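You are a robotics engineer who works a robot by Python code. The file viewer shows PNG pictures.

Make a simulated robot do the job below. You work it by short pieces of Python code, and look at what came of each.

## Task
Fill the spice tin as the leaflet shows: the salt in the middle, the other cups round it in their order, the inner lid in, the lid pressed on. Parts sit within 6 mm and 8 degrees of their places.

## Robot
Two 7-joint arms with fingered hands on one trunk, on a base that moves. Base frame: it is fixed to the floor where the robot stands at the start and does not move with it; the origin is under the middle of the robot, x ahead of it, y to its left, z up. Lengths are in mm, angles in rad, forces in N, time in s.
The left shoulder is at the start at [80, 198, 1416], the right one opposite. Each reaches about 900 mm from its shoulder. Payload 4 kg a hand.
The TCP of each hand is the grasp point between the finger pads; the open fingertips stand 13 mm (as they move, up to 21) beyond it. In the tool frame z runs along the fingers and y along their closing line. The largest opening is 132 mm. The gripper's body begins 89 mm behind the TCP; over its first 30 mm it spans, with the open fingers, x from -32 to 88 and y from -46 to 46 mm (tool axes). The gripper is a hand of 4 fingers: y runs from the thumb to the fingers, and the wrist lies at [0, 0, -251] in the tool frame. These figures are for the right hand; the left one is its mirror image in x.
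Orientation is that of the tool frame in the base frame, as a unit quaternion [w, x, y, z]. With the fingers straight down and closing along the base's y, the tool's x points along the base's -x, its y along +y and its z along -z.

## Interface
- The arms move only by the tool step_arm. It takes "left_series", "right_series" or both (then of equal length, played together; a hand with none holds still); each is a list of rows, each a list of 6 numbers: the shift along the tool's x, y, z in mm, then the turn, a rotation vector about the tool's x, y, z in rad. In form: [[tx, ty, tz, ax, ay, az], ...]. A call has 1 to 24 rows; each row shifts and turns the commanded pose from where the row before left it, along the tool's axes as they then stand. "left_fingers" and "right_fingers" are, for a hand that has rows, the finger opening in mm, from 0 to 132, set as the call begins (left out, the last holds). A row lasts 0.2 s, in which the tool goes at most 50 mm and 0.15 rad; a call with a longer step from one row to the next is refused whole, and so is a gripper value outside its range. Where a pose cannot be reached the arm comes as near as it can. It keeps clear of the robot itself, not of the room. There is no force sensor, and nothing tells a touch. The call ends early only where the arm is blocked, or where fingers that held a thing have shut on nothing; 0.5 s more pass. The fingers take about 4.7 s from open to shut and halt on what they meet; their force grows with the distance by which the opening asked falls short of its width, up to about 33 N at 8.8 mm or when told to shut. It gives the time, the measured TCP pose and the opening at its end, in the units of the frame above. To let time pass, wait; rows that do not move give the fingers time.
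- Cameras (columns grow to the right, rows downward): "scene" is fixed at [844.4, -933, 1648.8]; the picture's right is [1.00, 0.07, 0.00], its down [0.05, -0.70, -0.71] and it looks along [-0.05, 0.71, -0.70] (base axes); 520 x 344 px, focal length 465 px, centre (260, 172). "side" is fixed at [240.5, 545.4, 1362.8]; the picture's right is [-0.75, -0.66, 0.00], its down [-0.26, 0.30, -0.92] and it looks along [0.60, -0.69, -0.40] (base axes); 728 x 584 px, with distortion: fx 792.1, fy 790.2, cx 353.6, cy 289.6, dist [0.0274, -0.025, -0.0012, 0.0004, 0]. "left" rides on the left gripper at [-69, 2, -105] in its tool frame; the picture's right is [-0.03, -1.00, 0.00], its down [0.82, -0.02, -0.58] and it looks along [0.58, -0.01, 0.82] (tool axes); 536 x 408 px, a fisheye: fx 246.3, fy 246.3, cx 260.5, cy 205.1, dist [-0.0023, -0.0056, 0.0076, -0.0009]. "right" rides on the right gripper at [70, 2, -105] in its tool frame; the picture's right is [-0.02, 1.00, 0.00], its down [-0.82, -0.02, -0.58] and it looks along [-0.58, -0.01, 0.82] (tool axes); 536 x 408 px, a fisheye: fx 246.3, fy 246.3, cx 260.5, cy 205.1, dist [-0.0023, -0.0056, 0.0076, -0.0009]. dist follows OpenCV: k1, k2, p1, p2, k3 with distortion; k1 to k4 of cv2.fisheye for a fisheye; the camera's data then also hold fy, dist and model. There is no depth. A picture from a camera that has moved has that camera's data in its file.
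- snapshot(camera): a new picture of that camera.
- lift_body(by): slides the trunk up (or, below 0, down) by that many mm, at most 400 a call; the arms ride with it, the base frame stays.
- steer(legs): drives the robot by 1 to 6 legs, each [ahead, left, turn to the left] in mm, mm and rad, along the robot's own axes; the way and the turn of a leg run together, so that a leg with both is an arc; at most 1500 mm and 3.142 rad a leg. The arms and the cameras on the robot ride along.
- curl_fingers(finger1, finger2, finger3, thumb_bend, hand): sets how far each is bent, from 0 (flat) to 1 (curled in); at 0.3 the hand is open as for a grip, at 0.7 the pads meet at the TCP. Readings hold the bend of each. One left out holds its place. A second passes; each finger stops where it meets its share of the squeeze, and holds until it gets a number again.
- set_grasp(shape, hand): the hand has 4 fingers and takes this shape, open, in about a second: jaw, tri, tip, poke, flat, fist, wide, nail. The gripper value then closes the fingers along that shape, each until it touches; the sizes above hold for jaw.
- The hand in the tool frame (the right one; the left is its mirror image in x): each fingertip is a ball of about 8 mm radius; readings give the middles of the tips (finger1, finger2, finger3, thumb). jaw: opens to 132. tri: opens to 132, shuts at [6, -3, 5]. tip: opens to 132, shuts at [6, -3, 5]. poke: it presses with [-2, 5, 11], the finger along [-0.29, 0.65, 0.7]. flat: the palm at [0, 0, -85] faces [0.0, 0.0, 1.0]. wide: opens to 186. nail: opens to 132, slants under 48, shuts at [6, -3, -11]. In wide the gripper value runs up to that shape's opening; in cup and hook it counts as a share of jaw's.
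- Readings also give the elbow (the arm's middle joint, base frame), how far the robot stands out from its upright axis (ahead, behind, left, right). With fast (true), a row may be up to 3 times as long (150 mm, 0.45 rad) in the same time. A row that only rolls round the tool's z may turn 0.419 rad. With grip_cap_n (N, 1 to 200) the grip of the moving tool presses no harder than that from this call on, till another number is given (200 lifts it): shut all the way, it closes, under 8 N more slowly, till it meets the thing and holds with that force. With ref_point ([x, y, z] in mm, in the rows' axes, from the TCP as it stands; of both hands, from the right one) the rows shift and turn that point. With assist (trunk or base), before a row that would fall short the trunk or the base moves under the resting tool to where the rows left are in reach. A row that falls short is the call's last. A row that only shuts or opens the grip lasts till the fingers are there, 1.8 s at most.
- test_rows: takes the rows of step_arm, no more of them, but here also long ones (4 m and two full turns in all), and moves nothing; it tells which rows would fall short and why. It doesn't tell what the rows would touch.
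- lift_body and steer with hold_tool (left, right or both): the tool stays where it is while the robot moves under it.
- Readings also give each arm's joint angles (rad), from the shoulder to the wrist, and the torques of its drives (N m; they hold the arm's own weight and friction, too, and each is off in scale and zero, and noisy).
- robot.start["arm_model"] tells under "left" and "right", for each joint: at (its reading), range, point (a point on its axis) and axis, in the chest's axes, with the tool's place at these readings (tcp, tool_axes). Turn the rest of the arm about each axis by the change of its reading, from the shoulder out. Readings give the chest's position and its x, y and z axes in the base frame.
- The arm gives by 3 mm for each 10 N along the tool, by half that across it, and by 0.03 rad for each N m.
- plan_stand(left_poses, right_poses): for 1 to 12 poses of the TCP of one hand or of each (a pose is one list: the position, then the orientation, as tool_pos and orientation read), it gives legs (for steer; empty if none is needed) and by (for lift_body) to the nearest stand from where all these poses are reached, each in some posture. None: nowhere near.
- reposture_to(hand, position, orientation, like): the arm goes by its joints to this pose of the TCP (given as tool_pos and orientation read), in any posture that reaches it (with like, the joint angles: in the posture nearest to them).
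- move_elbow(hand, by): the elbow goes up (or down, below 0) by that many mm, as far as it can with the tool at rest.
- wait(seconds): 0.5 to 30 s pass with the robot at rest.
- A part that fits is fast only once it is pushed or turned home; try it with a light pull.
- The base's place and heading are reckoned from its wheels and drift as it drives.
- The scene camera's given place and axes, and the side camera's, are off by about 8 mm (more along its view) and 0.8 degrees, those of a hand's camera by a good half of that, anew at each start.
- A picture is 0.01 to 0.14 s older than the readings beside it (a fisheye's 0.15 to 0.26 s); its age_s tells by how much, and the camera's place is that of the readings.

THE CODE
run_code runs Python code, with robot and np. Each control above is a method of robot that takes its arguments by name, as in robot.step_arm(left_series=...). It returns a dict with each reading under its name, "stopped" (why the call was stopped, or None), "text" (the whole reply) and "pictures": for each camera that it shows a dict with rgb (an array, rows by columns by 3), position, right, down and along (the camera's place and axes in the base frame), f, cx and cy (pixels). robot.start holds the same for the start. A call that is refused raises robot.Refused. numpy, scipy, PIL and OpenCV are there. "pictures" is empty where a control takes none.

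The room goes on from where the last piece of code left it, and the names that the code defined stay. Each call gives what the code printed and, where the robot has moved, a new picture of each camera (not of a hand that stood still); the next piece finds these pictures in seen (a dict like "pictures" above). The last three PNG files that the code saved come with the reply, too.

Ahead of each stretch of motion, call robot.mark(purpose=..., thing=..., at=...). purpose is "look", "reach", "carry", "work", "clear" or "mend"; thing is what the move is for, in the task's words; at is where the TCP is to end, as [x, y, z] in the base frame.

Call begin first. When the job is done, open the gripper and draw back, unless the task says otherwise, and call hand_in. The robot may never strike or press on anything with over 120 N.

Request:
begin()

```text
The code runs in /workdir/runs/start0.
time_s: 0.0
left_tool_pos: [382.3, 72.8, 988.1]
left_orientation: [-0.001, 0.001, 1.0, 0.0]
left_grip_width: 131.7
left_shape: jaw
left_bend: [0.3, 0.3, 0.3, 0.3]
left_fingertips: [[-17.7, 74.5, 5.2], [18.1, 73.4, 4.9], [17.7, -74.1, 5.0], [-18.7, -73.2, 5.3]]
left_joint angles: [-0.393, -0.543, 1.094, 1.436, 2.049, 2.634, -2.271]
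left_joint torques: [-0.24, 5.91, 14.17, 6.86, -0.01, 0.02, -0.02]
left_elbow: [110.7, 187.5, 1149.4]
right_tool_pos: [378.2, -263.0, 986.8]
right_orientation: [0.001, 0.001, 1.0, 0.0]
right_grip_width: 131.9
right_shape: jaw
right_bend: [0.3, 0.3, 0.3, 0.3]
right_fingertips: [[18.1, 74.3, 5.1], [-18.4, 74.2, 5.0], [-18.3, -74.4, 5.1], [17.9, -73.9, 5.3]]
right_joint angles: [0.213, -0.682, 1.185, 1.459, 1.035, -2.566, -0.745]
right_joint torques: [-0.41, 5.73, 8.5, 5.46, -0.13, -0.14, -0.08]
right_elbow: [86.5, -199.3, 1156.1]
trunk travel left (down, up): [-825.0, 15.0]
robot x, y, heading: [-2.3, 1.1, -0.001]
stands out: [477.0, 275.0, 303.0, 345.0]
chest position: [1.4, -0.8, 1415.7]
chest axes: [[1.0, 0.0, -0.0011], [0.0, 1.0, 0.0003], [0.0011, -0.0003, 1.0]]
at 0 s; pictures: scene, right, left, side
```

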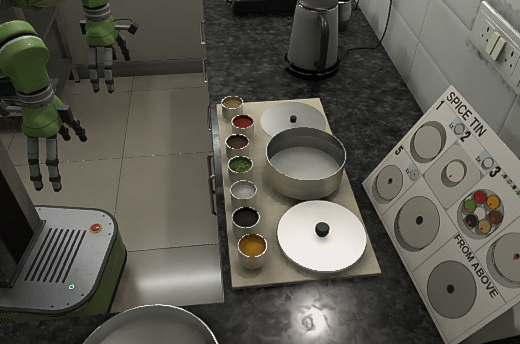

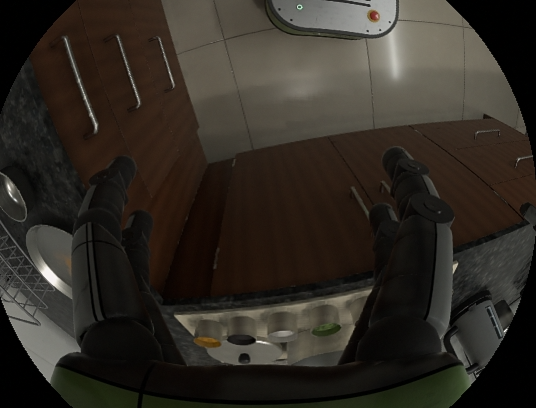

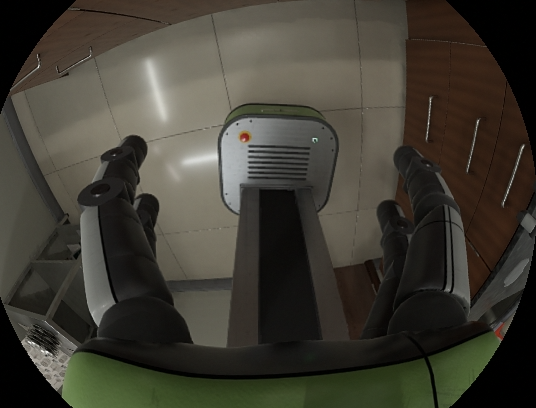

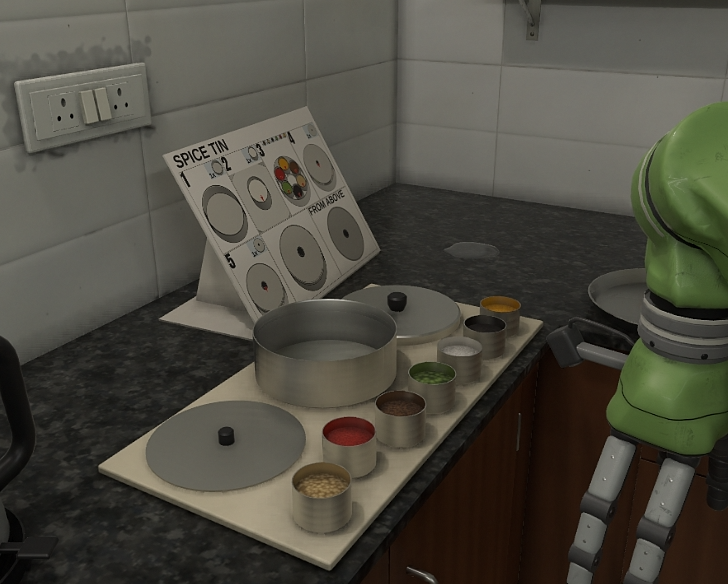

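```python
from PIL import Image
import cv2, os
print(robot.start.keys())
P=robot.start['pictures']
for k,v in P.items():
    print(k,{a:b for a,b in v.items() if a!='rgb'})
print(robot.start['arm_model'])
def crop(img,box,s,name):
    im=Image.fromarray(np.asarray(img).astype(np.uint8)).crop(box)
    im=im.resize((int(im.width*s),int(im.height*s)),Image.BICUBIC); im.save(name)
crop(P['scene']['rgb'],(350,70,520,344),5,'a.png')
crop(P['side']['rgb'],(150,95,390,325),5,'b.png')
crop(P['scene']['rgb'],(200,80,400,300),5,'c.png')
print(os.listdir('.'))
```

```text
dict_keys(['stopped', 'text', 'time_s', 'left_tool_pos', 'left_orientation', 'left_grip_width', 'left_shape', 'left_bend', 'left_fingertips', 'left_joint angles', 'left_joint torques', 'left_elbow', 'right_tool_pos', 'right_orientation', 'right_grip_width', 'right_shape', 'right_bend', 'right_fingertips', 'right_joint angles', 'right_joint torques', 'right_elbow', 'trunk travel left (down, up)', 'robot x, y, heading', 'stands out', 'chest position', 'chest axes', 'pictures', 'arm_model'])
scene {'position': array([ 844.4, -933. , 1648.8]), 'right': array([0.9973, 0.0737, 0.    ]), 'down': array([ 0.0516, -0.6979, -0.7144]), 'along': array([-0.0526,  0.7124, -0.6998]), 'f': 464.8, 'cx': 260.0, 'cy': 172.0, 'age_s': 0.038}
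right {'position': array([ 307.9, -259.6, 1092.3]), 'right': array([ 2.680e-02,  9.996e-01, -5.000e-04]), 'down': array([ 0.8149, -0.0216,  0.5792]), 'along': array([ 0.579 , -0.0159, -0.8152]), 'f': 246.3, 'cx': 260.5, 'cy': 205.1, 'fy': 246.3, 'dist': array([-0.0023, -0.0056,  0.0076, -0.0009]), 'model': 'fisheye', 'age_s': 0.203}
left {'position': array([ 452.3,   75.1, 1092.2]), 'right': array([ 2.660e-02, -9.997e-01, -5.000e-04]), 'down': array([-0.8159, -0.022 ,  0.5778]), 'along': array([-0.5776, -0.0149, -0.8162]), 'f': 246.3, 'cx': 260.5, 'cy': 205.1, 'fy': 246.3, 'dist': array([-0.0023, -0.0056,  0.0076, -0.0009]), 'model': 'fisheye', 'age_s': 0.203}
side {'position': array([ 240.5,  545.4, 1362.8]), 'right': array([-0.7531, -0.6579,  0.    ]), 'down': array([-0.2629,  0.3009, -0.9167]), 'along': array([ 0.6031, -0.6904, -0.3996]), 'f': 792.1, 'cx': 353.6, 'cy': 289.6, 'fy': 790.2, 'dist': array([ 0.0274, -0.025 , -0.0012,  0.0004,  0.    ]), 'model': 'radial', 'age_s': 0.06}
{'left': {'at': [-0.39322, -0.54245, 1.09415, 1.43641, 2.04937, 2.63388, -2.2698], 'range': [[-1.8675, 1.8675], [-1.15192, 2.16421], [-0.45379, 1.65806], [0.03491, 2.56563], [-2.86234, 2.86234], [-2.86234, 2.86234], [-3.00197, 3.00197]], 'point': [[78.3, 198.0, 100.2], [78.4, 198.0, 0.2], [-1.5, 231.2, -143.8], [108.3, 185.6, -267.8], [204.2, 145.9, -261.0], [379.3, 73.2, -176.7], [379.4, 73.2, -246.7]], 'axis': [[-0.0011, 0.0003, 1.0], [-0.3831, -0.9237, -0.0001], [-0.3831, -0.9237, -0.0001], [-0.3831, -0.9237, -0.0001], [-0.844, 0.3501, -0.4064], [-0.5579, 0.663, 0.4991], [-0.0014, 0.0005, 1.0]], 'slides': [False, False, False, False, False, False, False], 'tcp': [379.7, 73.1, -428.0], 'tool_axes': [[-1.0, 0.0, -0.0014], [0.0, 1.0, -0.0005], [0.0014, -0.0005, -1.0]]}, 'right': {'at': [0.21223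, -0.68225, 1.18525, 1.4591, 1.03568, -2.56598, -0.7456], 'range': [[-1.8675, 1.8675], [-1.15192, 2.16421], [-0.45379, 1.65806], [0.03491, 2.56563], [-2.86234, 2.86234], [-2.86234, 2.86234], [-3.00197, 3.00197]], 'point': [[78.3, -197.0, 100.3], [78.4, -197.1, 0.3], [-25.0, -174.8, -130.2], [85.2, -198.5, -259.8], [186.8, -220.4, -255.8], [374.3, -260.8, -176.4], [374.5, -260.9, -246.4]], 'axis': [[0.0011, -0.0003, -1.0], [-0.2106, -0.9776, 0.0001], [-0.2106, -0.9776, 0.0001], [-0.2106, -0.9776, 0.0001], [0.9033, -0.1946, 0.3824], [0.6373, -0.589, -0.497], [0.0037, -0.0015, -1.0]], 'slides': [False, False, False, False, False, False, False], 'tcp': [375.2, -261.2, -427.8], 'tool_axes': [[-1.0, 0.0012, -0.0037], [0.0012, 1.0, -0.0015], [0.0037, -0.0015, -1.0]]}}
['now.json', '.link', '.new', 'a.png', '.mark', 'c.png', '.shown', 'printed.txt', 'pics', 'b.png']
at 0 s; pictures: a.png, b.png, c.png
```

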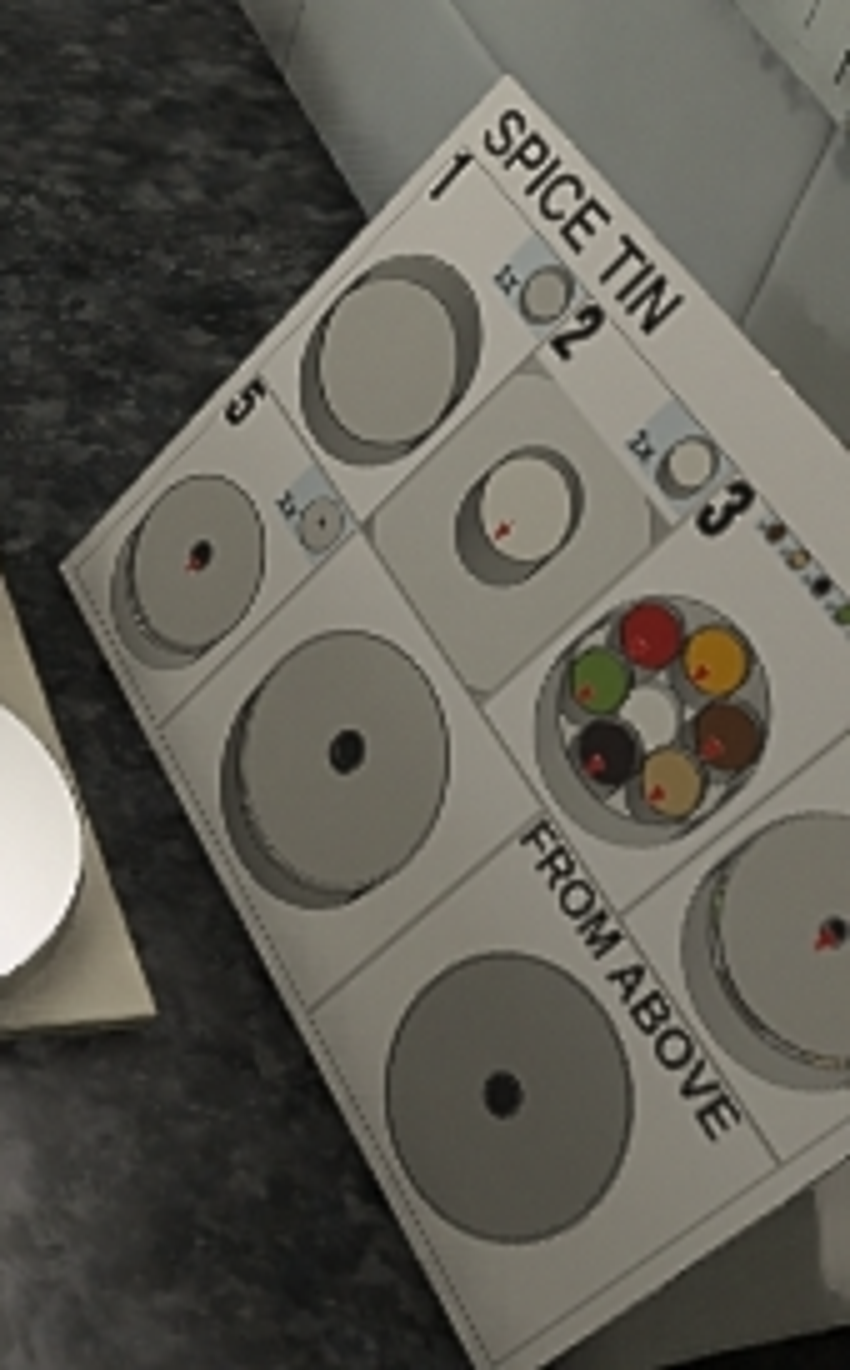

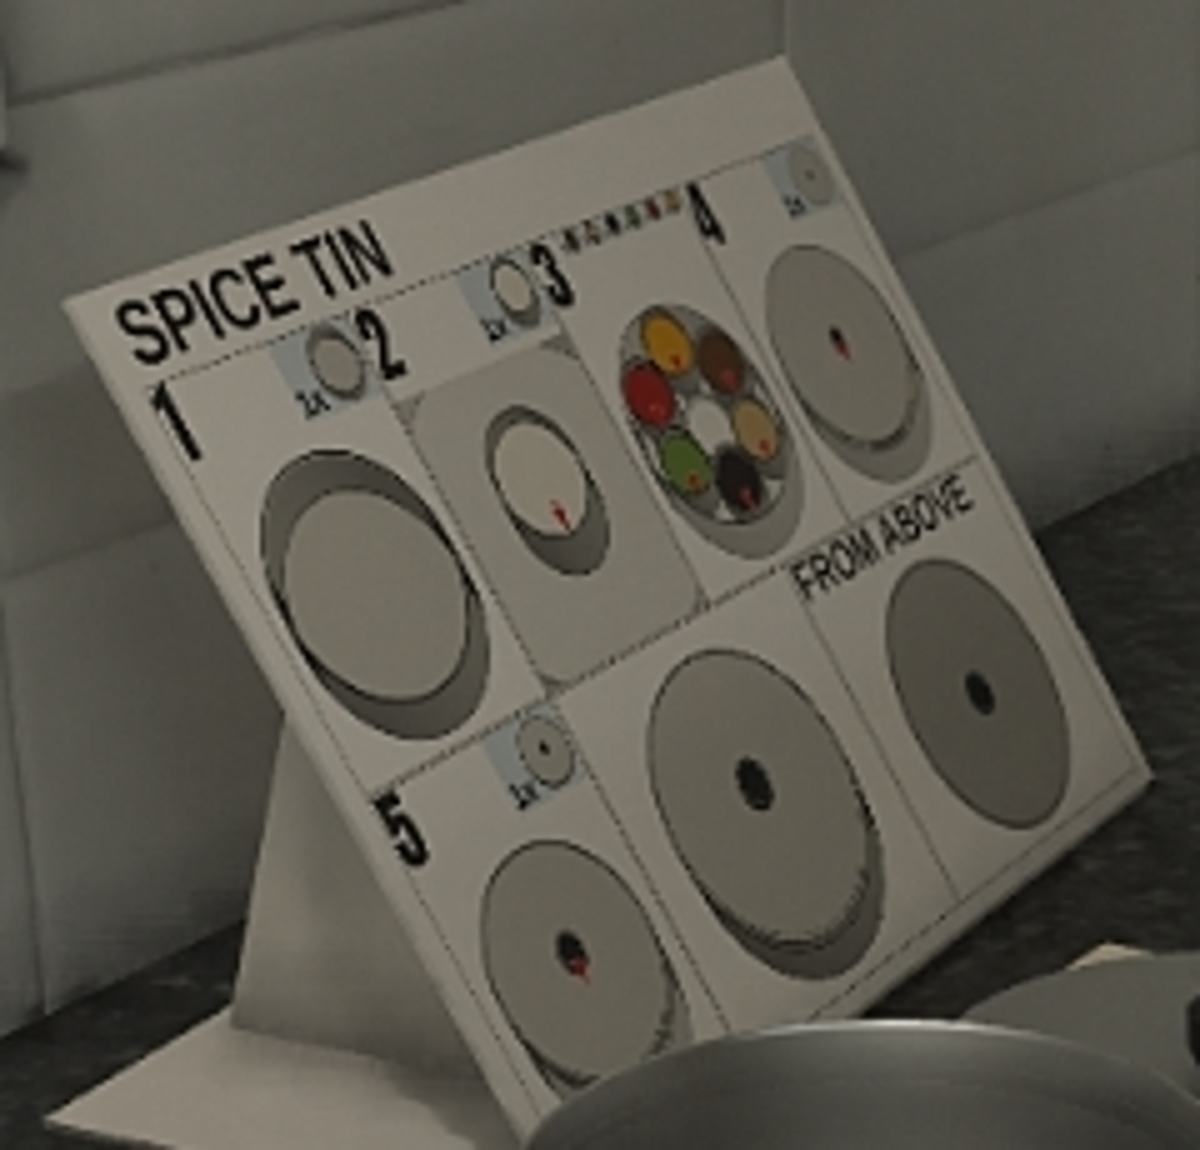

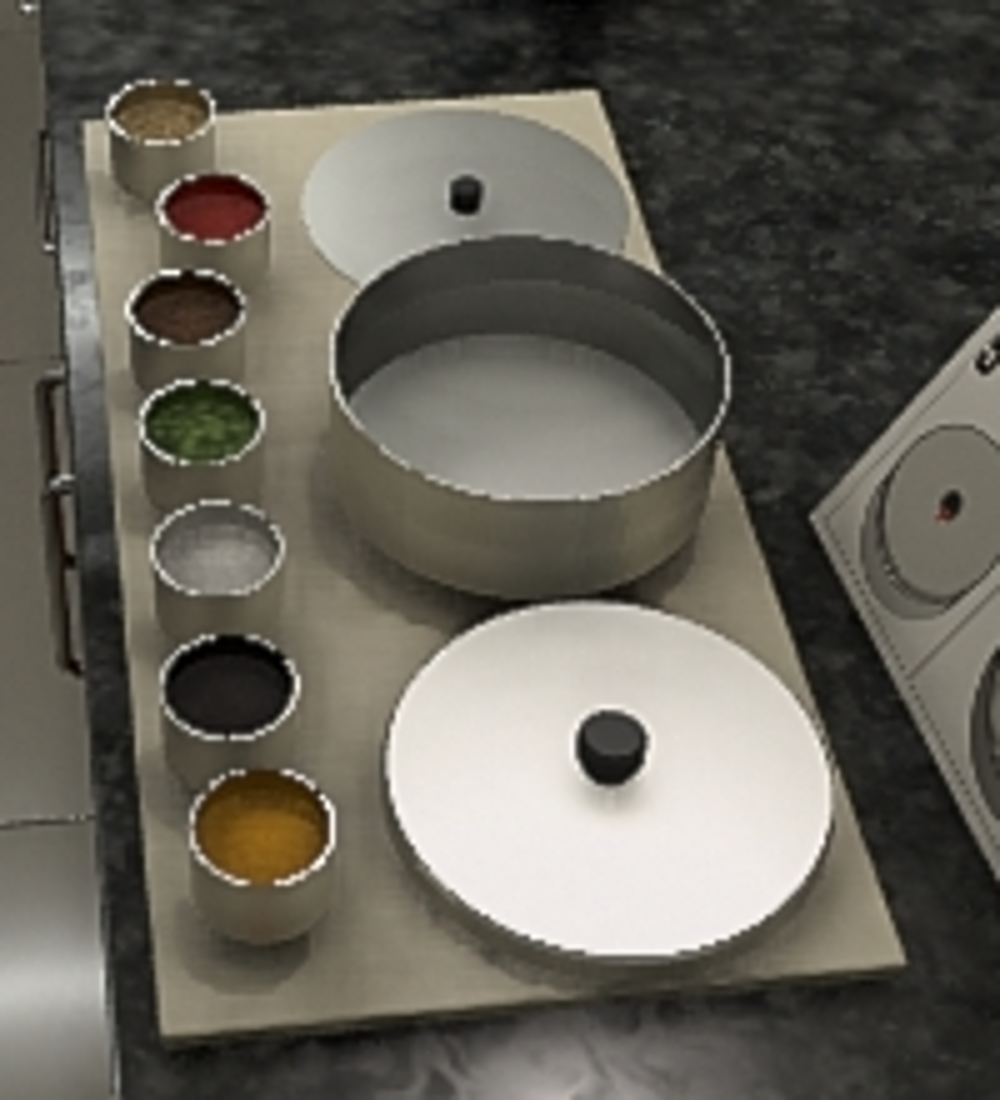

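```python
from scipy.spatial.transform import Rotation as Rot
from scipy.optimize import least_squares
from PIL import ImageDraw
def camR(c): return np.array([c['right'],c['down'],c['along']],float)
def proj(c,X):
    X=np.atleast_2d(np.asarray(X,float)); p=(X-c['position'])@camR(c).T
    m=c.get('model'); fy=c.get('fy',c['f'])
    if m=='fisheye':
        r=np.hypot(p[:,0],p[:,1]); th=np.arctan2(r,p[:,2]); k=c['dist']
        td=th*(1+k[0]*th**2+k[1]*th**4+k[2]*th**6+k[3]*th**8)
        x=p[:,0]/np.maximum(r,1e-9)*td; y=p[:,1]/np.maximum(r,1e-9)*td
    else:
        x=p[:,0]/p[:,2]; y=p[:,1]/p[:,2]
        if m=='radial':
            k1,k2,p1,p2,k3=c['dist']; r2=x*x+y*y; f=1+k1*r2+k2*r2**2+k3*r2**3
            x,y=x*f+2*p1*x*y+p2*(r2+2*x*x), y*f+p1*(r2+2*y*y)+2*p2*x*y
    return np.c_[c['f']*x+c['cx'],fy*y+c['cy']]
def ray(c,uv):
    uv=np.atleast_2d(np.asarray(uv,float)); m=c.get('model'); fy=c.get('fy',c['f'])
    x=(uv[:,0]-c['cx'])/c['f']; y=(uv[:,1]-c['cy'])/fy
    if m=='fisheye':
        td=np.hypot(x,y); th=td.copy(); k=c['dist']
        for _ in range(20): th=td/(1+k[0]*th**2+k[1]*th**4+k[2]*th**6+k[3]*th**8)
        s=np.sin(th)/np.maximum(td,1e-9); d=np.c_[x*s,y*s,np.cos(th)]
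    else:
        if m=='radial':
            q=cv2.undistortPoints(np.c_[x,y].reshape(-1,1,2),np.eye(3),np.array(c['dist'],float)).reshape(-1,2); x,y=q.T
        d=np.c_[x,y,np.ones(len(x))]
    d=d@camR(c); return d/np.linalg.norm(d,axis=1)[:,None]
def onz(c,uv,z):
    d=ray(c,uv); t=(z-c['position'][2])/d[:,2]; return c['position']+d*t[:,None]
def tri(obs):
    A=np.zeros((3,3)); b=np.zeros(3)
    for c,uv in obs:
        d=ray(c,uv)[0]; M=np.eye(3)-np.outer(d,d); A+=M; b+=M@c['position']
    X=np.linalg.solve(A,b)
    return X,[ (proj(c,X)[0]-uv).round(1) for c,uv in obs]
np.set_printoptions(suppress=True,precision=3,linewidth=160)
crop(P['side']['rgb'],(90,370,390,580),4,'a.png')
crop(P['side']['rgb'],(240,270,560,480),4,'b.png')
crop(P['right']['rgb'],(160,280,400,380),5,'c.png')
```

```text
at 0 s; pictures: a.png, b.png, c.png
```

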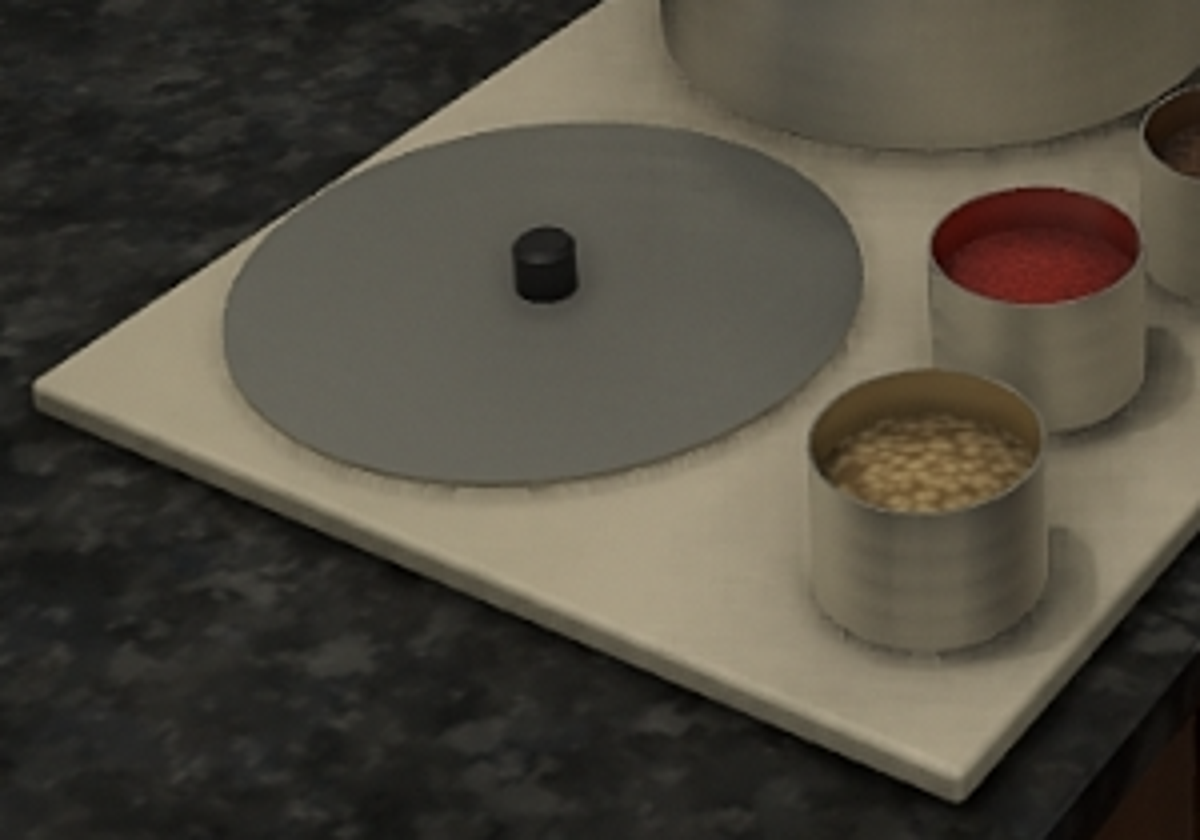

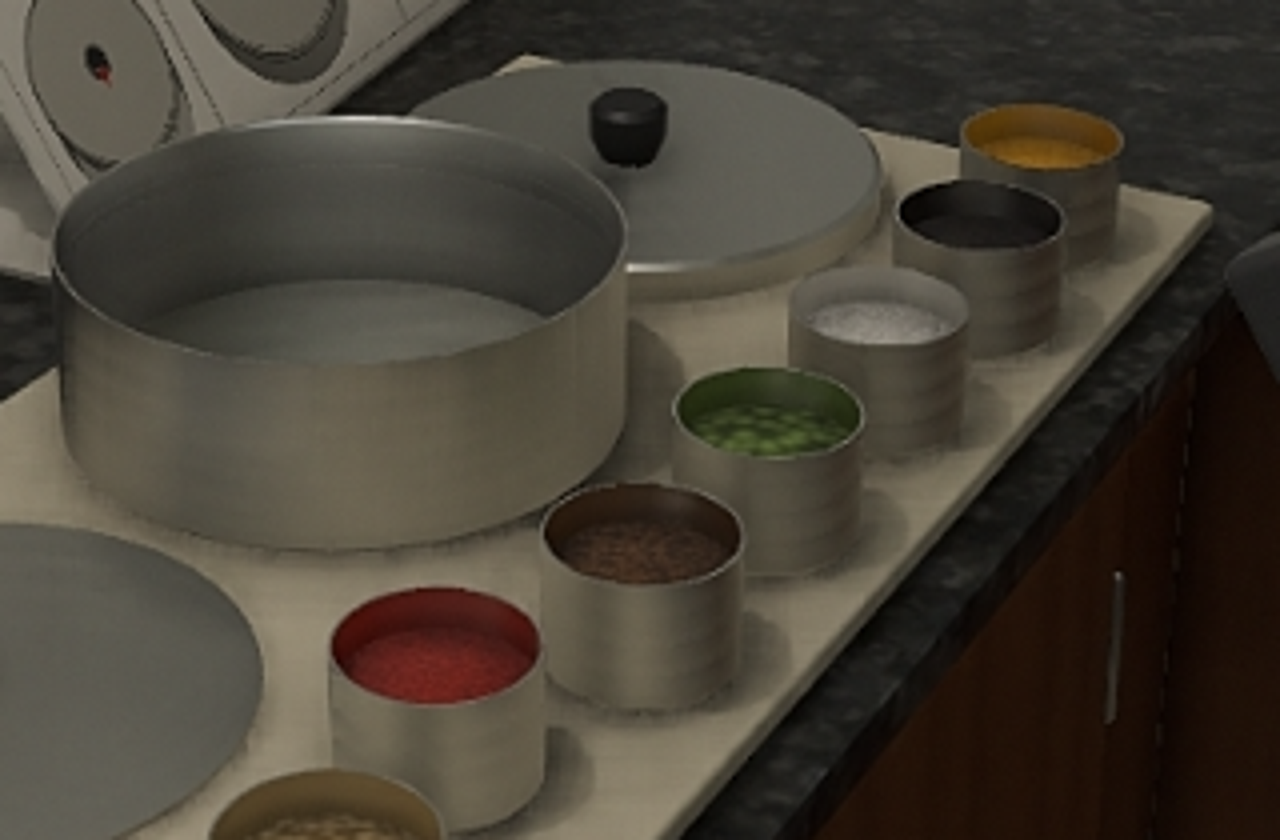

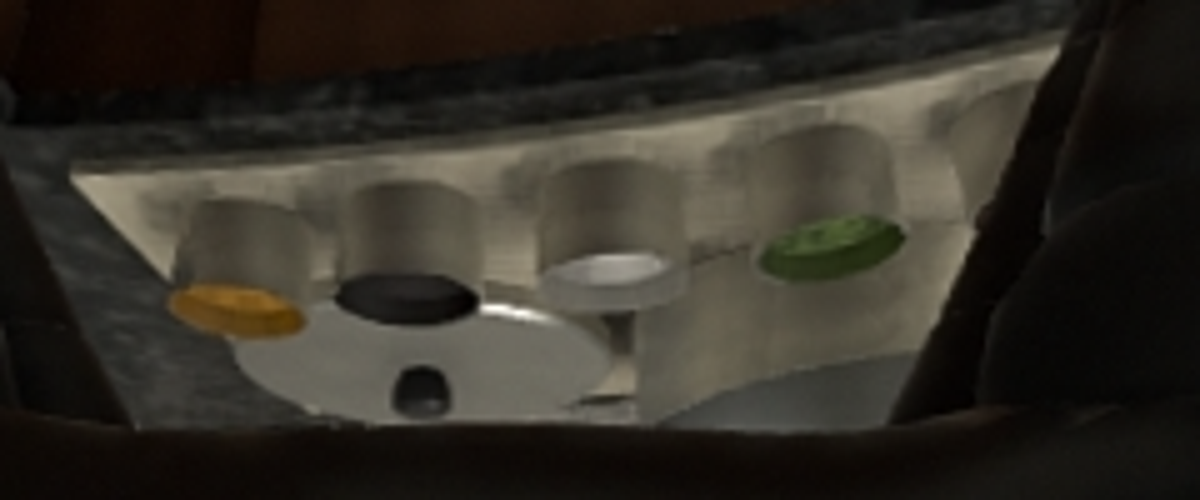

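```python
sc=lambda u,v:np.array([200+u/5,80+v/5])
sa=lambda u,v:np.array([90+u/4,370+v/4])
sb=lambda u,v:np.array([240+u/4,270+v/4])
rc=lambda u,v:np.array([160+u/5,280+v/5])
pts={'tan':(sc(161,111),sa(927,440),None),'red':(sc(213,208),sa(1036,246),None),'brown':(sc(186,307),sb(643,535),None),
'green':(sc(202,421),sb(769,412),rc(832,248)),'salt':(sc(218,548),sb(879,306),rc(614,283)),'black':(sc(230,685),sb(980,215),rc(407,299)),'yellow':(sc(262,826),sb(1042,136),rc(238,311)),
'knobI':(sc(466,186),sa(544,243),None),'knobO':(sc(612,733),sb(629,102),rc(422,403)),
'c1':(sc(83,123),sa(960,775),None),'c2':(sc(597,90),sa(33,383),None),'c3':(sc(162,1035),sb(1213,204),rc(70,177)),'c4':(sc(905,962),sb(524,55),None)}
for k,(a,b,c) in pts.items():
    X,e=tri([(P['scene'],a),(P['side'],b)])
    print(k,X.round(1),e, (proj(P['right'],X)[0]-c) if c is not None else '')
```

```text
tan [684.1  96.7 891.9] [array([-2.9,  1.7]), array([-8.5, -4.4])] 
red [720.8  15.7 890.5] [array([-3.1,  1.8]), array([-7.8, -4. ])] 
brown [714.4 -64.  890.4] [array([-3.6,  1.9]), array([-8.2, -3.7])] 
green [ 730.1 -144.9  889.8] [array([-4.,  2.]), array([-8.2, -3.5])] [ 1.951 -3.77 ]
salt [ 745.3 -225.6  888.8] [array([-4.4,  2.1]), array([-8. , -3.1])] [ 2.119 -4.76 ]
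black [ 757.8 -304.3  888.4] [array([-4.9,  2.2]), array([-7.9, -2.8])] [ 2.151 -4.864]
yellow [ 777.3 -376.   887.6] [array([-5.3,  2.3]), array([-7.7, -2.6])] [ 1.557 -5.093]
knobI [852.9  75.1 864.8] [array([-2.8,  2.3]), array([-7.2, -4.8])] 
knobO [ 919.3 -315.6  882.1] [array([-4.9,  3.1]), array([-7.1, -3.8])] [ 0.128 -2.579]
c1 [632.4 141.2 849.6] [array([-2.6,  1.4]), array([-8.5, -4.2])] 
c2 [927.8 193.1 847.3] [array([-2.5,  2.5]), array([-7.5, -5.8])] 
c3 [ 743.2 -446.9  844.2] [array([-5.5,  2. ]), array([-7.6, -1.9])] [ 1.629 -6.279]
c4 [1038.  -395.   843.7] [array([-5.5,  3.7]), array([-6.7, -4.1])]
at 0 s; pictures: none, as the robot has not moved
```

```python
S=robot.start
def q2R(q): return Rot.from_quat([q[1],q[2],q[3],q[0]]).as_matrix()
def R2q(R):
    q=Rot.from_matrix(R).as_quat(); return [q[3],q[0],q[1],q[2]]
def pose(r,h): return np.array(r[h+'_tool_pos'],float),q2R(r[h+'_orientation'])
def tipsW(r,h):
    p,R=pose(r,h); return p+np.array(r[h+'_fingertips'])@R.T
def show(c,box,s,name,pts=(),curves=(),gamma=1.0,grid=False):
    a=np.asarray(c['rgb']).astype(float)/255
    im=Image.fromarray((a**gamma*255).astype(np.uint8)).crop(box)
    im=im.resize((int(im.width*s),int(im.height*s)),Image.BICUBIC); d=ImageDraw.Draw(im)
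    for X in pts:
        for u in proj(c,X):
            x,y=(u[0]-box[0])*s,(u[1]-box[1])*s; d.line([x-4,y,x+4,y],fill='red'); d.line([x,y-4,x,y+4],fill='red')
    for X in curves:
        u=(proj(c,X)-box[:2])*s
        for x,y in u: d.ellipse([x-.8,y-.8,x+.8,y+.8],fill='cyan')
    im.save(name)
show(P['scene'],(10,40,150,200),7,'a.png',[tipsW(S,'left'),tipsW(S,'right')],gamma=.7)
show(P['right'],(0,0,536,408),2.4,'b.png',[tipsW(S,'left'),tipsW(S,'right')],gamma=.6)
show(P['left'],(0,0,536,408),2.4,'c.png',[tipsW(S,'left'),tipsW(S,'right')],gamma=.6)
```

```text
at 0 s; pictures: a.png, b.png, c.png
```

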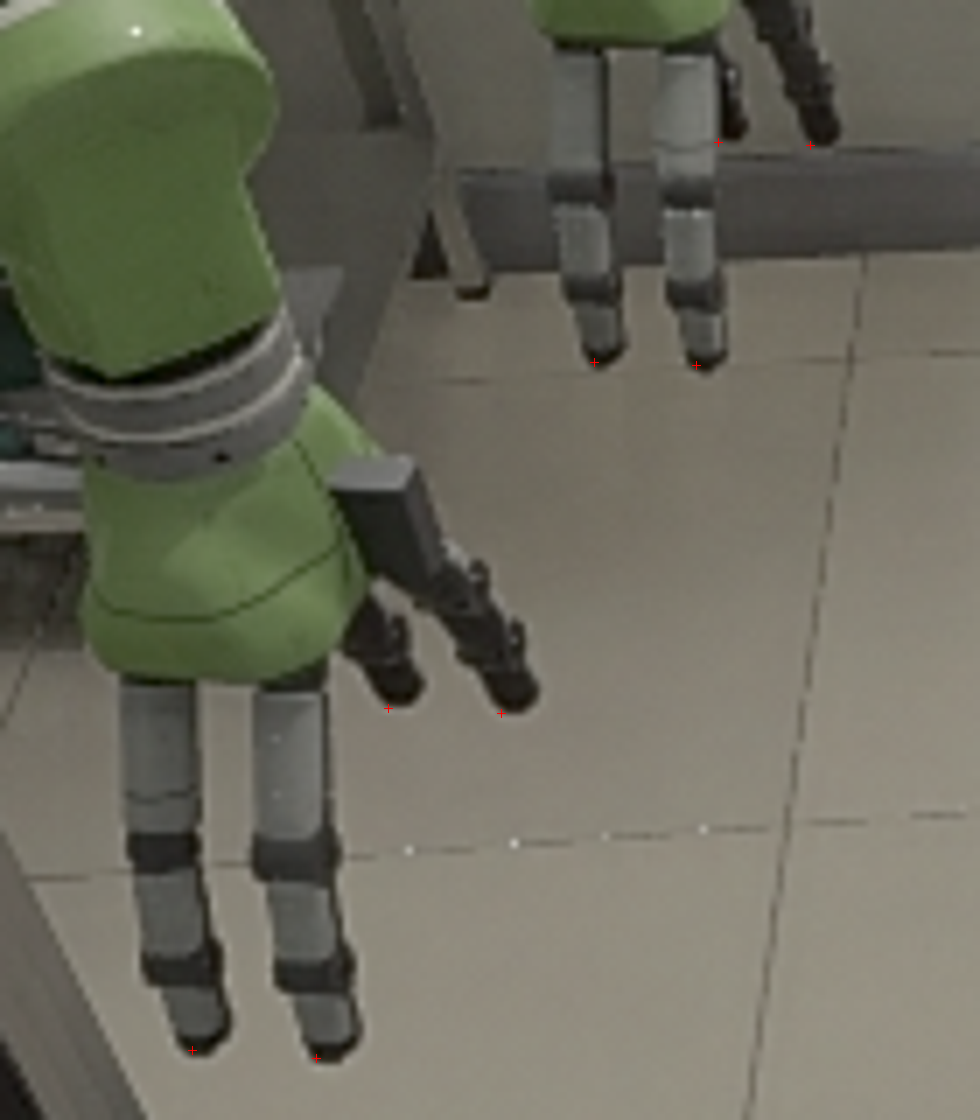

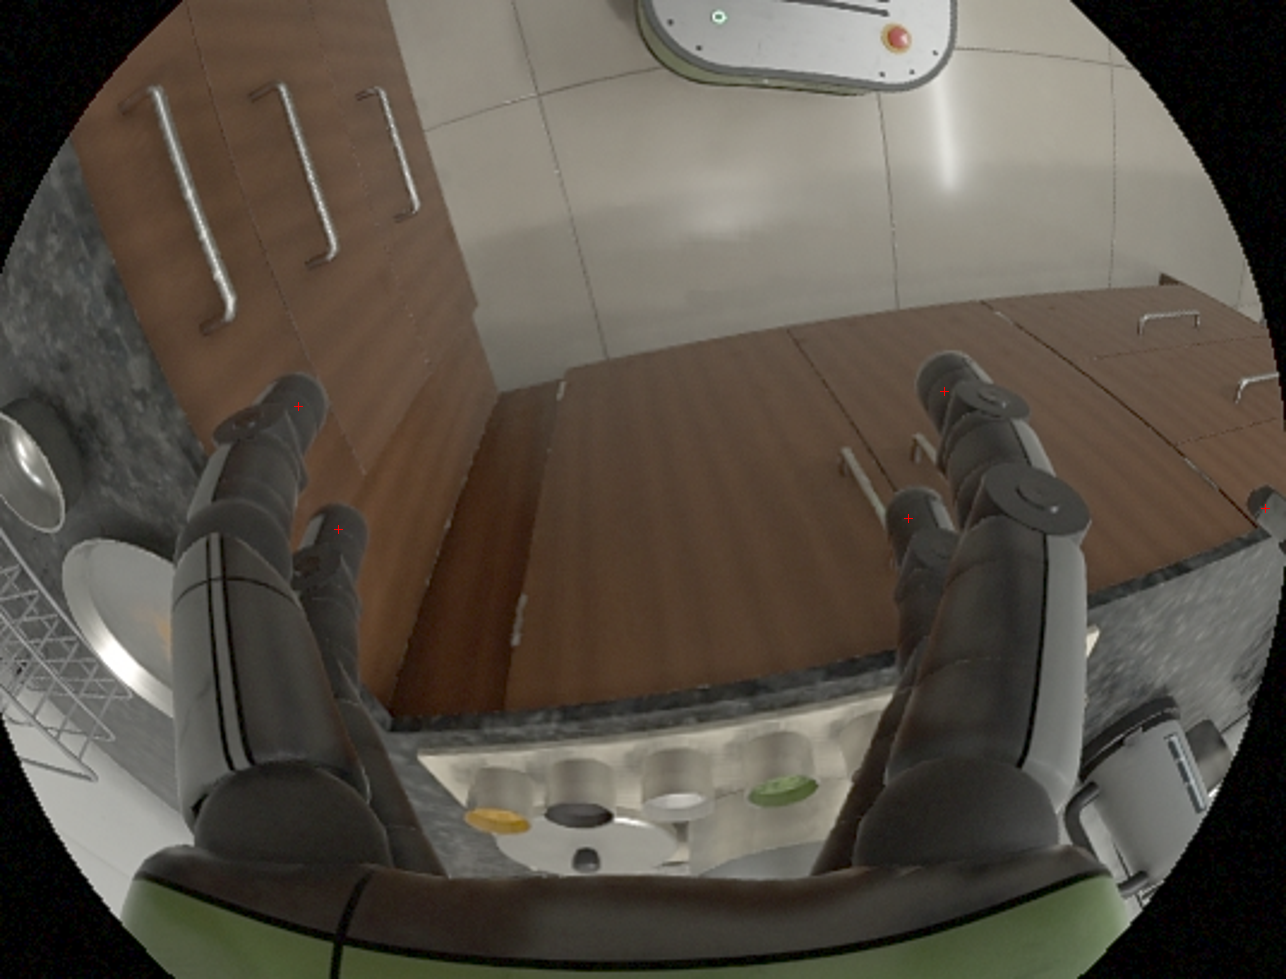

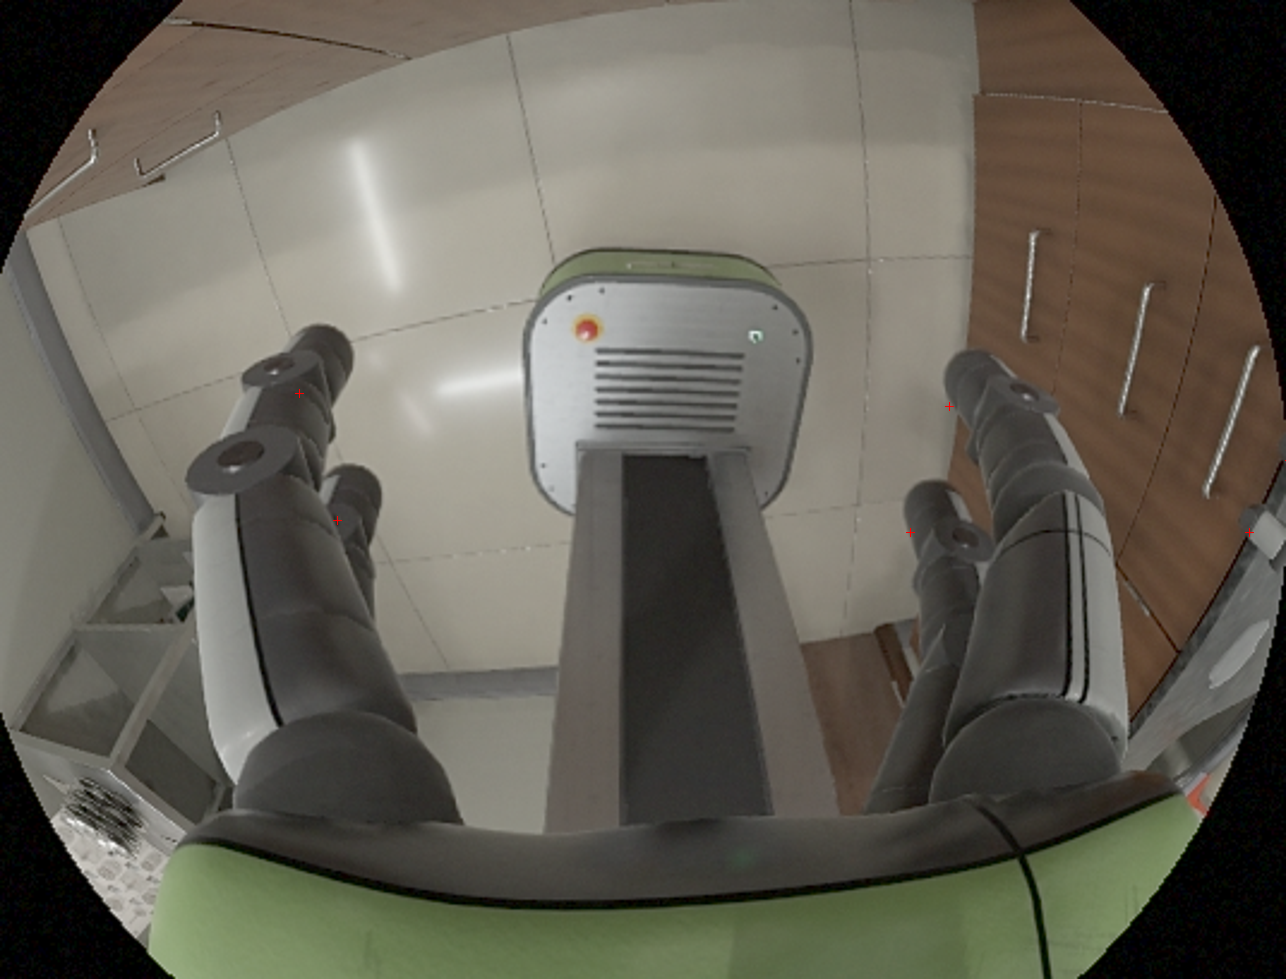

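```python
def corr(c,d):
    # d: shift (camera axes) and rotation (camera axes)
    R=camR(c); c2=dict(c); c2['position']=np.asarray(c['position'])+R.T@d[:3]
    R2=Rot.from_rotvec(d[3:6]).as_matrix().T@R
    c2['right'],c2['down'],c2['along']=R2; return c2
s7=lambda u,v:np.array([10+u/7,40+v/7]); f24=lambda u,v:np.array([u/2.4,v/2.4])
tR=tipsW(S,'right'); tL=tipsW(S,'left')
print(proj(P['scene'],tR),proj(P['scene'],tL),proj(P['right'],tR)*2.4,proj(P['left'],tL)*2.4)
known=[('scene',tR[0],s7(399,683)),('scene',tR[1],s7(514,689)),('scene',tR[2],s7(332,1032)),('scene',tR[3],s7(202,1025)),
('scene',tL[0],s7(821,127)),('scene',tL[1],s7(728,123)),('scene',tL[2],s7(602,346)),('scene',tL[3],s7(706,352)),
('right',tR[0],f24(948,382)),('right',tR[1],f24(914,513)),('right',tR[2],f24(340,529)),('right',tR[3],f24(296,404)),
('left',tL[0],f24(321,355)),('left',tL[1],f24(353,492)),('left',tL[2],f24(932,507)),('left',tL[3],f24(975,379))]
names=list(pts); cups=names[:7]
CN=['scene','side','right','left']
sig={'scene':[6,6,10,.01,.01,.01],'side':[6,6,10,.01,.01,.01],'right':[4,4,6,.006,.006,.006],'left':[4,4,6,.006,.006,.006]}
def res(x):
    C={n:corr(P[n],x[6*i:6*i+6]) for i,n in enumerate(CN)}
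    r=[x[6*i:6*i+6]/sig[n] for i,n in enumerate(CN)]
    X=x[24:].reshape(-1,3)
    for i,k in enumerate(names):
        for n,u in zip(CN,pts[k]):
            if u is not None: r.append((proj(C[n],X[i])[0]-u)/.5)
    for n,Y,u in known: r.append((proj(C[n],Y)[0]-u)/(.7 if n=='scene' else 1.5))
    r.append((X[:7,2]-X[:7,2].mean())/.2); r.append((X[9:,2]-X[9:,2].mean())/.2)
    return np.concatenate(r)
x0=np.r_[np.zeros(24),np.concatenate([tri([(P['scene'],a),(P['side'],b)])[0] for a,b,c in pts.values()])]
o=least_squares(res,x0); print(o.cost); print(o.x[:24].reshape(4,6))
cov=np.linalg.inv(o.jac.T@o.jac); sd=np.sqrt(np.diag(cov))
X0=dict(zip(names,o.x[24:].reshape(-1,3)))
for i,k in enumerate(names): print(k,X0[k].round(1),sd[24+3*i:27+3*i].round(1))
D={n:o.x[6*i:6*i+6] for i,n in enumerate(CN)}
C={n:corr(P[n],D[n]) for n in CN}
# sizes
def circ(x,y,z,r,n=90,a0=0,a1=2*np.pi):
    a=np.linspace(a0,a1,n); return np.c_[x+r*np.cos(a),y+r*np.sin(a),np.full(n,z)]
def fitc(Q):
    A=np.c_[2*Q[:,0],2*Q[:,1],np.ones(len(Q))]; s=np.linalg.lstsq(A,(Q[:,:2]**2).sum(1),rcond=None)[0]
    return np.array([s[0],s[1],np.sqrt(s[2]+s[0]**2+s[1]**2)])
zc=X0['tan'][2]; zb=X0['c1'][2]
print('cup',fitc(onz(C['side'],[sa(808,440),sa(1046,440),sa(927,367),sa(927,514)],zc)))
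for z in (910,920,930,940):
    print(z,'tin',fitc(onz(C['side'],[sb(52,255),sb(628,235),sb(340,117),sb(340,363)],z)),fitc(onz(C['scene'],[sc(331,365),sc(731,370),sc(525,235),sc(540,500)],z)))
print('inner',fitc(onz(C['side'],[sa(223,330),sa(864,275),sa(590,122),sa(490,485)],zb+1)))
```

```text
[[ 65.471 141.159]
 [ 81.634 141.95 ]
 [ 55.241 191.202]
 [ 37.526 190.1  ]] [[125.819  60.838]
 [112.713  60.402]
 [ 94.987  91.716]
 [109.484  92.274]] [[944.022 391.15 ]
 [908.844 518.995]
 [338.317 529.271]
 [298.848 406.371]] [[299.869 393.93 ]
 [337.885 520.598]
 [910.621 532.113]
 [949.673 406.587]]
12.558166994433327
[[-3.149  3.929 -5.146 -0.001  0.002 -0.005]
 [ 1.108 -1.975  4.407  0.012 -0.014  0.001]
 [-0.574  0.646  1.529 -0.002 -0.     0.007]
 [-5.704  6.867  2.126 -0.002 -0.001 -0.005]]
tan [691.1  90.9 895.4] [1.6 2.5 1.7]
red [728.2  10.5 895.4] [1.7 2.3 1.7]
brown [722.5 -70.1 895.4] [1.7 2.1 1.7]
green [ 738.6 -151.1  895.4] [1.8 1.7 1.7]
salt [ 754.6 -232.2  895.4] [1.9 1.6 1.7]
black [ 767.8 -311.4  895.4] [2.  1.6 1.7]
yellow [ 787.8 -382.9  895.4] [2.2 1.7 1.7]
knobI [859.7  72.1 870.1] [2.3 2.8 2.1]
knobO [ 928.7 -319.6  889.2] [2.7 2.  2.1]
c1 [639.8 134.7 852.7] [1.6 2.7 2. ]
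c2 [932.9 191.3 852.7] [2.7 3.4 2. ]
c3 [ 754.9 -454.5  852.8] [2.2 1.7 2. ]
c4 [1048.  -397.6  852.7] [3.4 2.3 2. ]
cup [691.778  90.213  28.977]
910 tin [ 903.846 -136.574   94.322] [ 892.14  -111.802   94.307]
920 tin [ 889.249 -121.611   92.24 ] [ 891.459 -122.995   93.032]
930 tin [ 874.653 -106.648   90.157] [ 890.777 -134.188   91.757]
940 tin [860.056 -91.684  88.074] [ 890.096 -145.382   90.482]
inner [861.997  70.191  90.136]
at 0 s; pictures: none, as the robot has not moved
```

```python
la=lambda u,v:np.array([350+u/5,70+v/5]); lb=lambda u,v:np.array([150+u/5,95+v/5])
TL,e=tri([(C['scene'],la(507,73)),(C['side'],lb(68,300))]);print(TL,e)
K1,e=tri([(C['scene'],la(503,1095)),(C['side'],lb(980,693))]);print(K1,e)
K2,e=tri([(C['scene'],la(201,552)),(C['side'],lb(570,947))]);print(K2,e)
K3,e=tri([(C['scene'],la(834,929)),(C['side'],lb(837,337))]);print(K3,e)
Q=np.array([TL,K1,K2,K3]); n=np.linalg.svd(Q-Q.mean(0))[2][2]; n*=np.sign(n[2]); print(n)
ex=np.cross([0,0,1],n); ex/=np.linalg.norm(ex); ey=np.cross(ex,n); print(ex,ey)
def rect(c,O,ex,ey,w,h,s,gamma=.7):
    u,v=np.meshgrid((np.arange(int(w*s))+.5)/s,(np.arange(int(h*s))+.5)/s)
    X=np.asarray(O)+u.reshape(-1,1)*ex+v.reshape(-1,1)*ey
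    m=(proj(c,X)-.5).reshape(u.shape+(2,)).astype(np.float32)
    a=cv2.remap(np.asarray(c['rgb']).astype(np.uint8),m[...,0],m[...,1],cv2.INTER_CUBIC)
    return ((a/255.)**gamma*255).astype(np.uint8)
Image.fromarray(np.vstack([rect(C[k],TL-10*ex-10*ey,ex,ey,440,310,2.4) for k in('scene','side')])).save('a.png')
Image.fromarray(np.hstack([rect(C[k],TL+195*ex+20*ey,ex,ey,125,140,6) for k in('scene','side')])).save('b.png')
# room
F=np.array([np.cos(.192),np.sin(.192),0]); Lf=np.array([-F[1],F[0],0])
for nm,c,uv,z in [('edge',C['scene'],(207,85),842),('edge',C['scene'],(223,300),842),('side edge',C['scene'],(100,311),842),('base front',C['scene'],(118,235),250),('base front',C['right'],(335,38),100),('base L',C['left'],(218,150),250),('base R',C['left'],(338,150),250),('base F',C['left'],(278,104),100),('base F',C['left'],(278,114),250)]:
    X=onz(c,uv,z)[0]; print(nm,X.round(),(X@F).round(),(X@Lf).round())
print('estop',tri([(C['scene'],(95,228)),(C['right'],(374,16)),(C['left'],(244.5,137))]))
print('handle',tri([(C['scene'],(210,155)),(C['right'],(383,182))]))
```

```text
[1177.107  -99.883 1106.591] [array([-0.1,  0.2]), array([-0.2, -0.3])]
[1158.705 -457.145  901.807] [array([-0. ,  0.1]), array([-0., -0.])]
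[1081.183 -188.947  907.255] [array([ 0.1, -0. ]), array([0.1, 0.1])]
[1230.603 -461.59  1019.926] [array([ 0.1, -0. ]), array([0.1, 0.1])]
[-0.828 -0.246  0.504]
[ 0.284 -0.959  0.   ] [-0.484 -0.143 -0.863]
edge [593. 246. 842.] 629.0 129.0
edge [ 739. -478.  842.] 634.0 -610.0
side edge [ 509. -519.  842.] 401.0 -607.0
base front [233. 101. 250.] 248.0 54.0
base front [240.  31. 100.] 242.0 -15.0
base L [ 92. 232. 250.] 134.0 210.0
base R [ 111. -220.  250.] 67.0 -237.0
base F [239.   8. 100.] 236.0 -38.0
base F [234.  17. 250.] 233.0 -28.0
estop (array([142.689, 128.952, 247.86 ]), [array([ 2.2, -0. ]), array([ 0.6, -1.8]), array([1. , 0.2])])
handle (array([597.496,  51.157, 668.397]), [array([-7.3, 15.1]), array([15.8, 14.3])])
at 0 s; pictures: a.png, b.png
```

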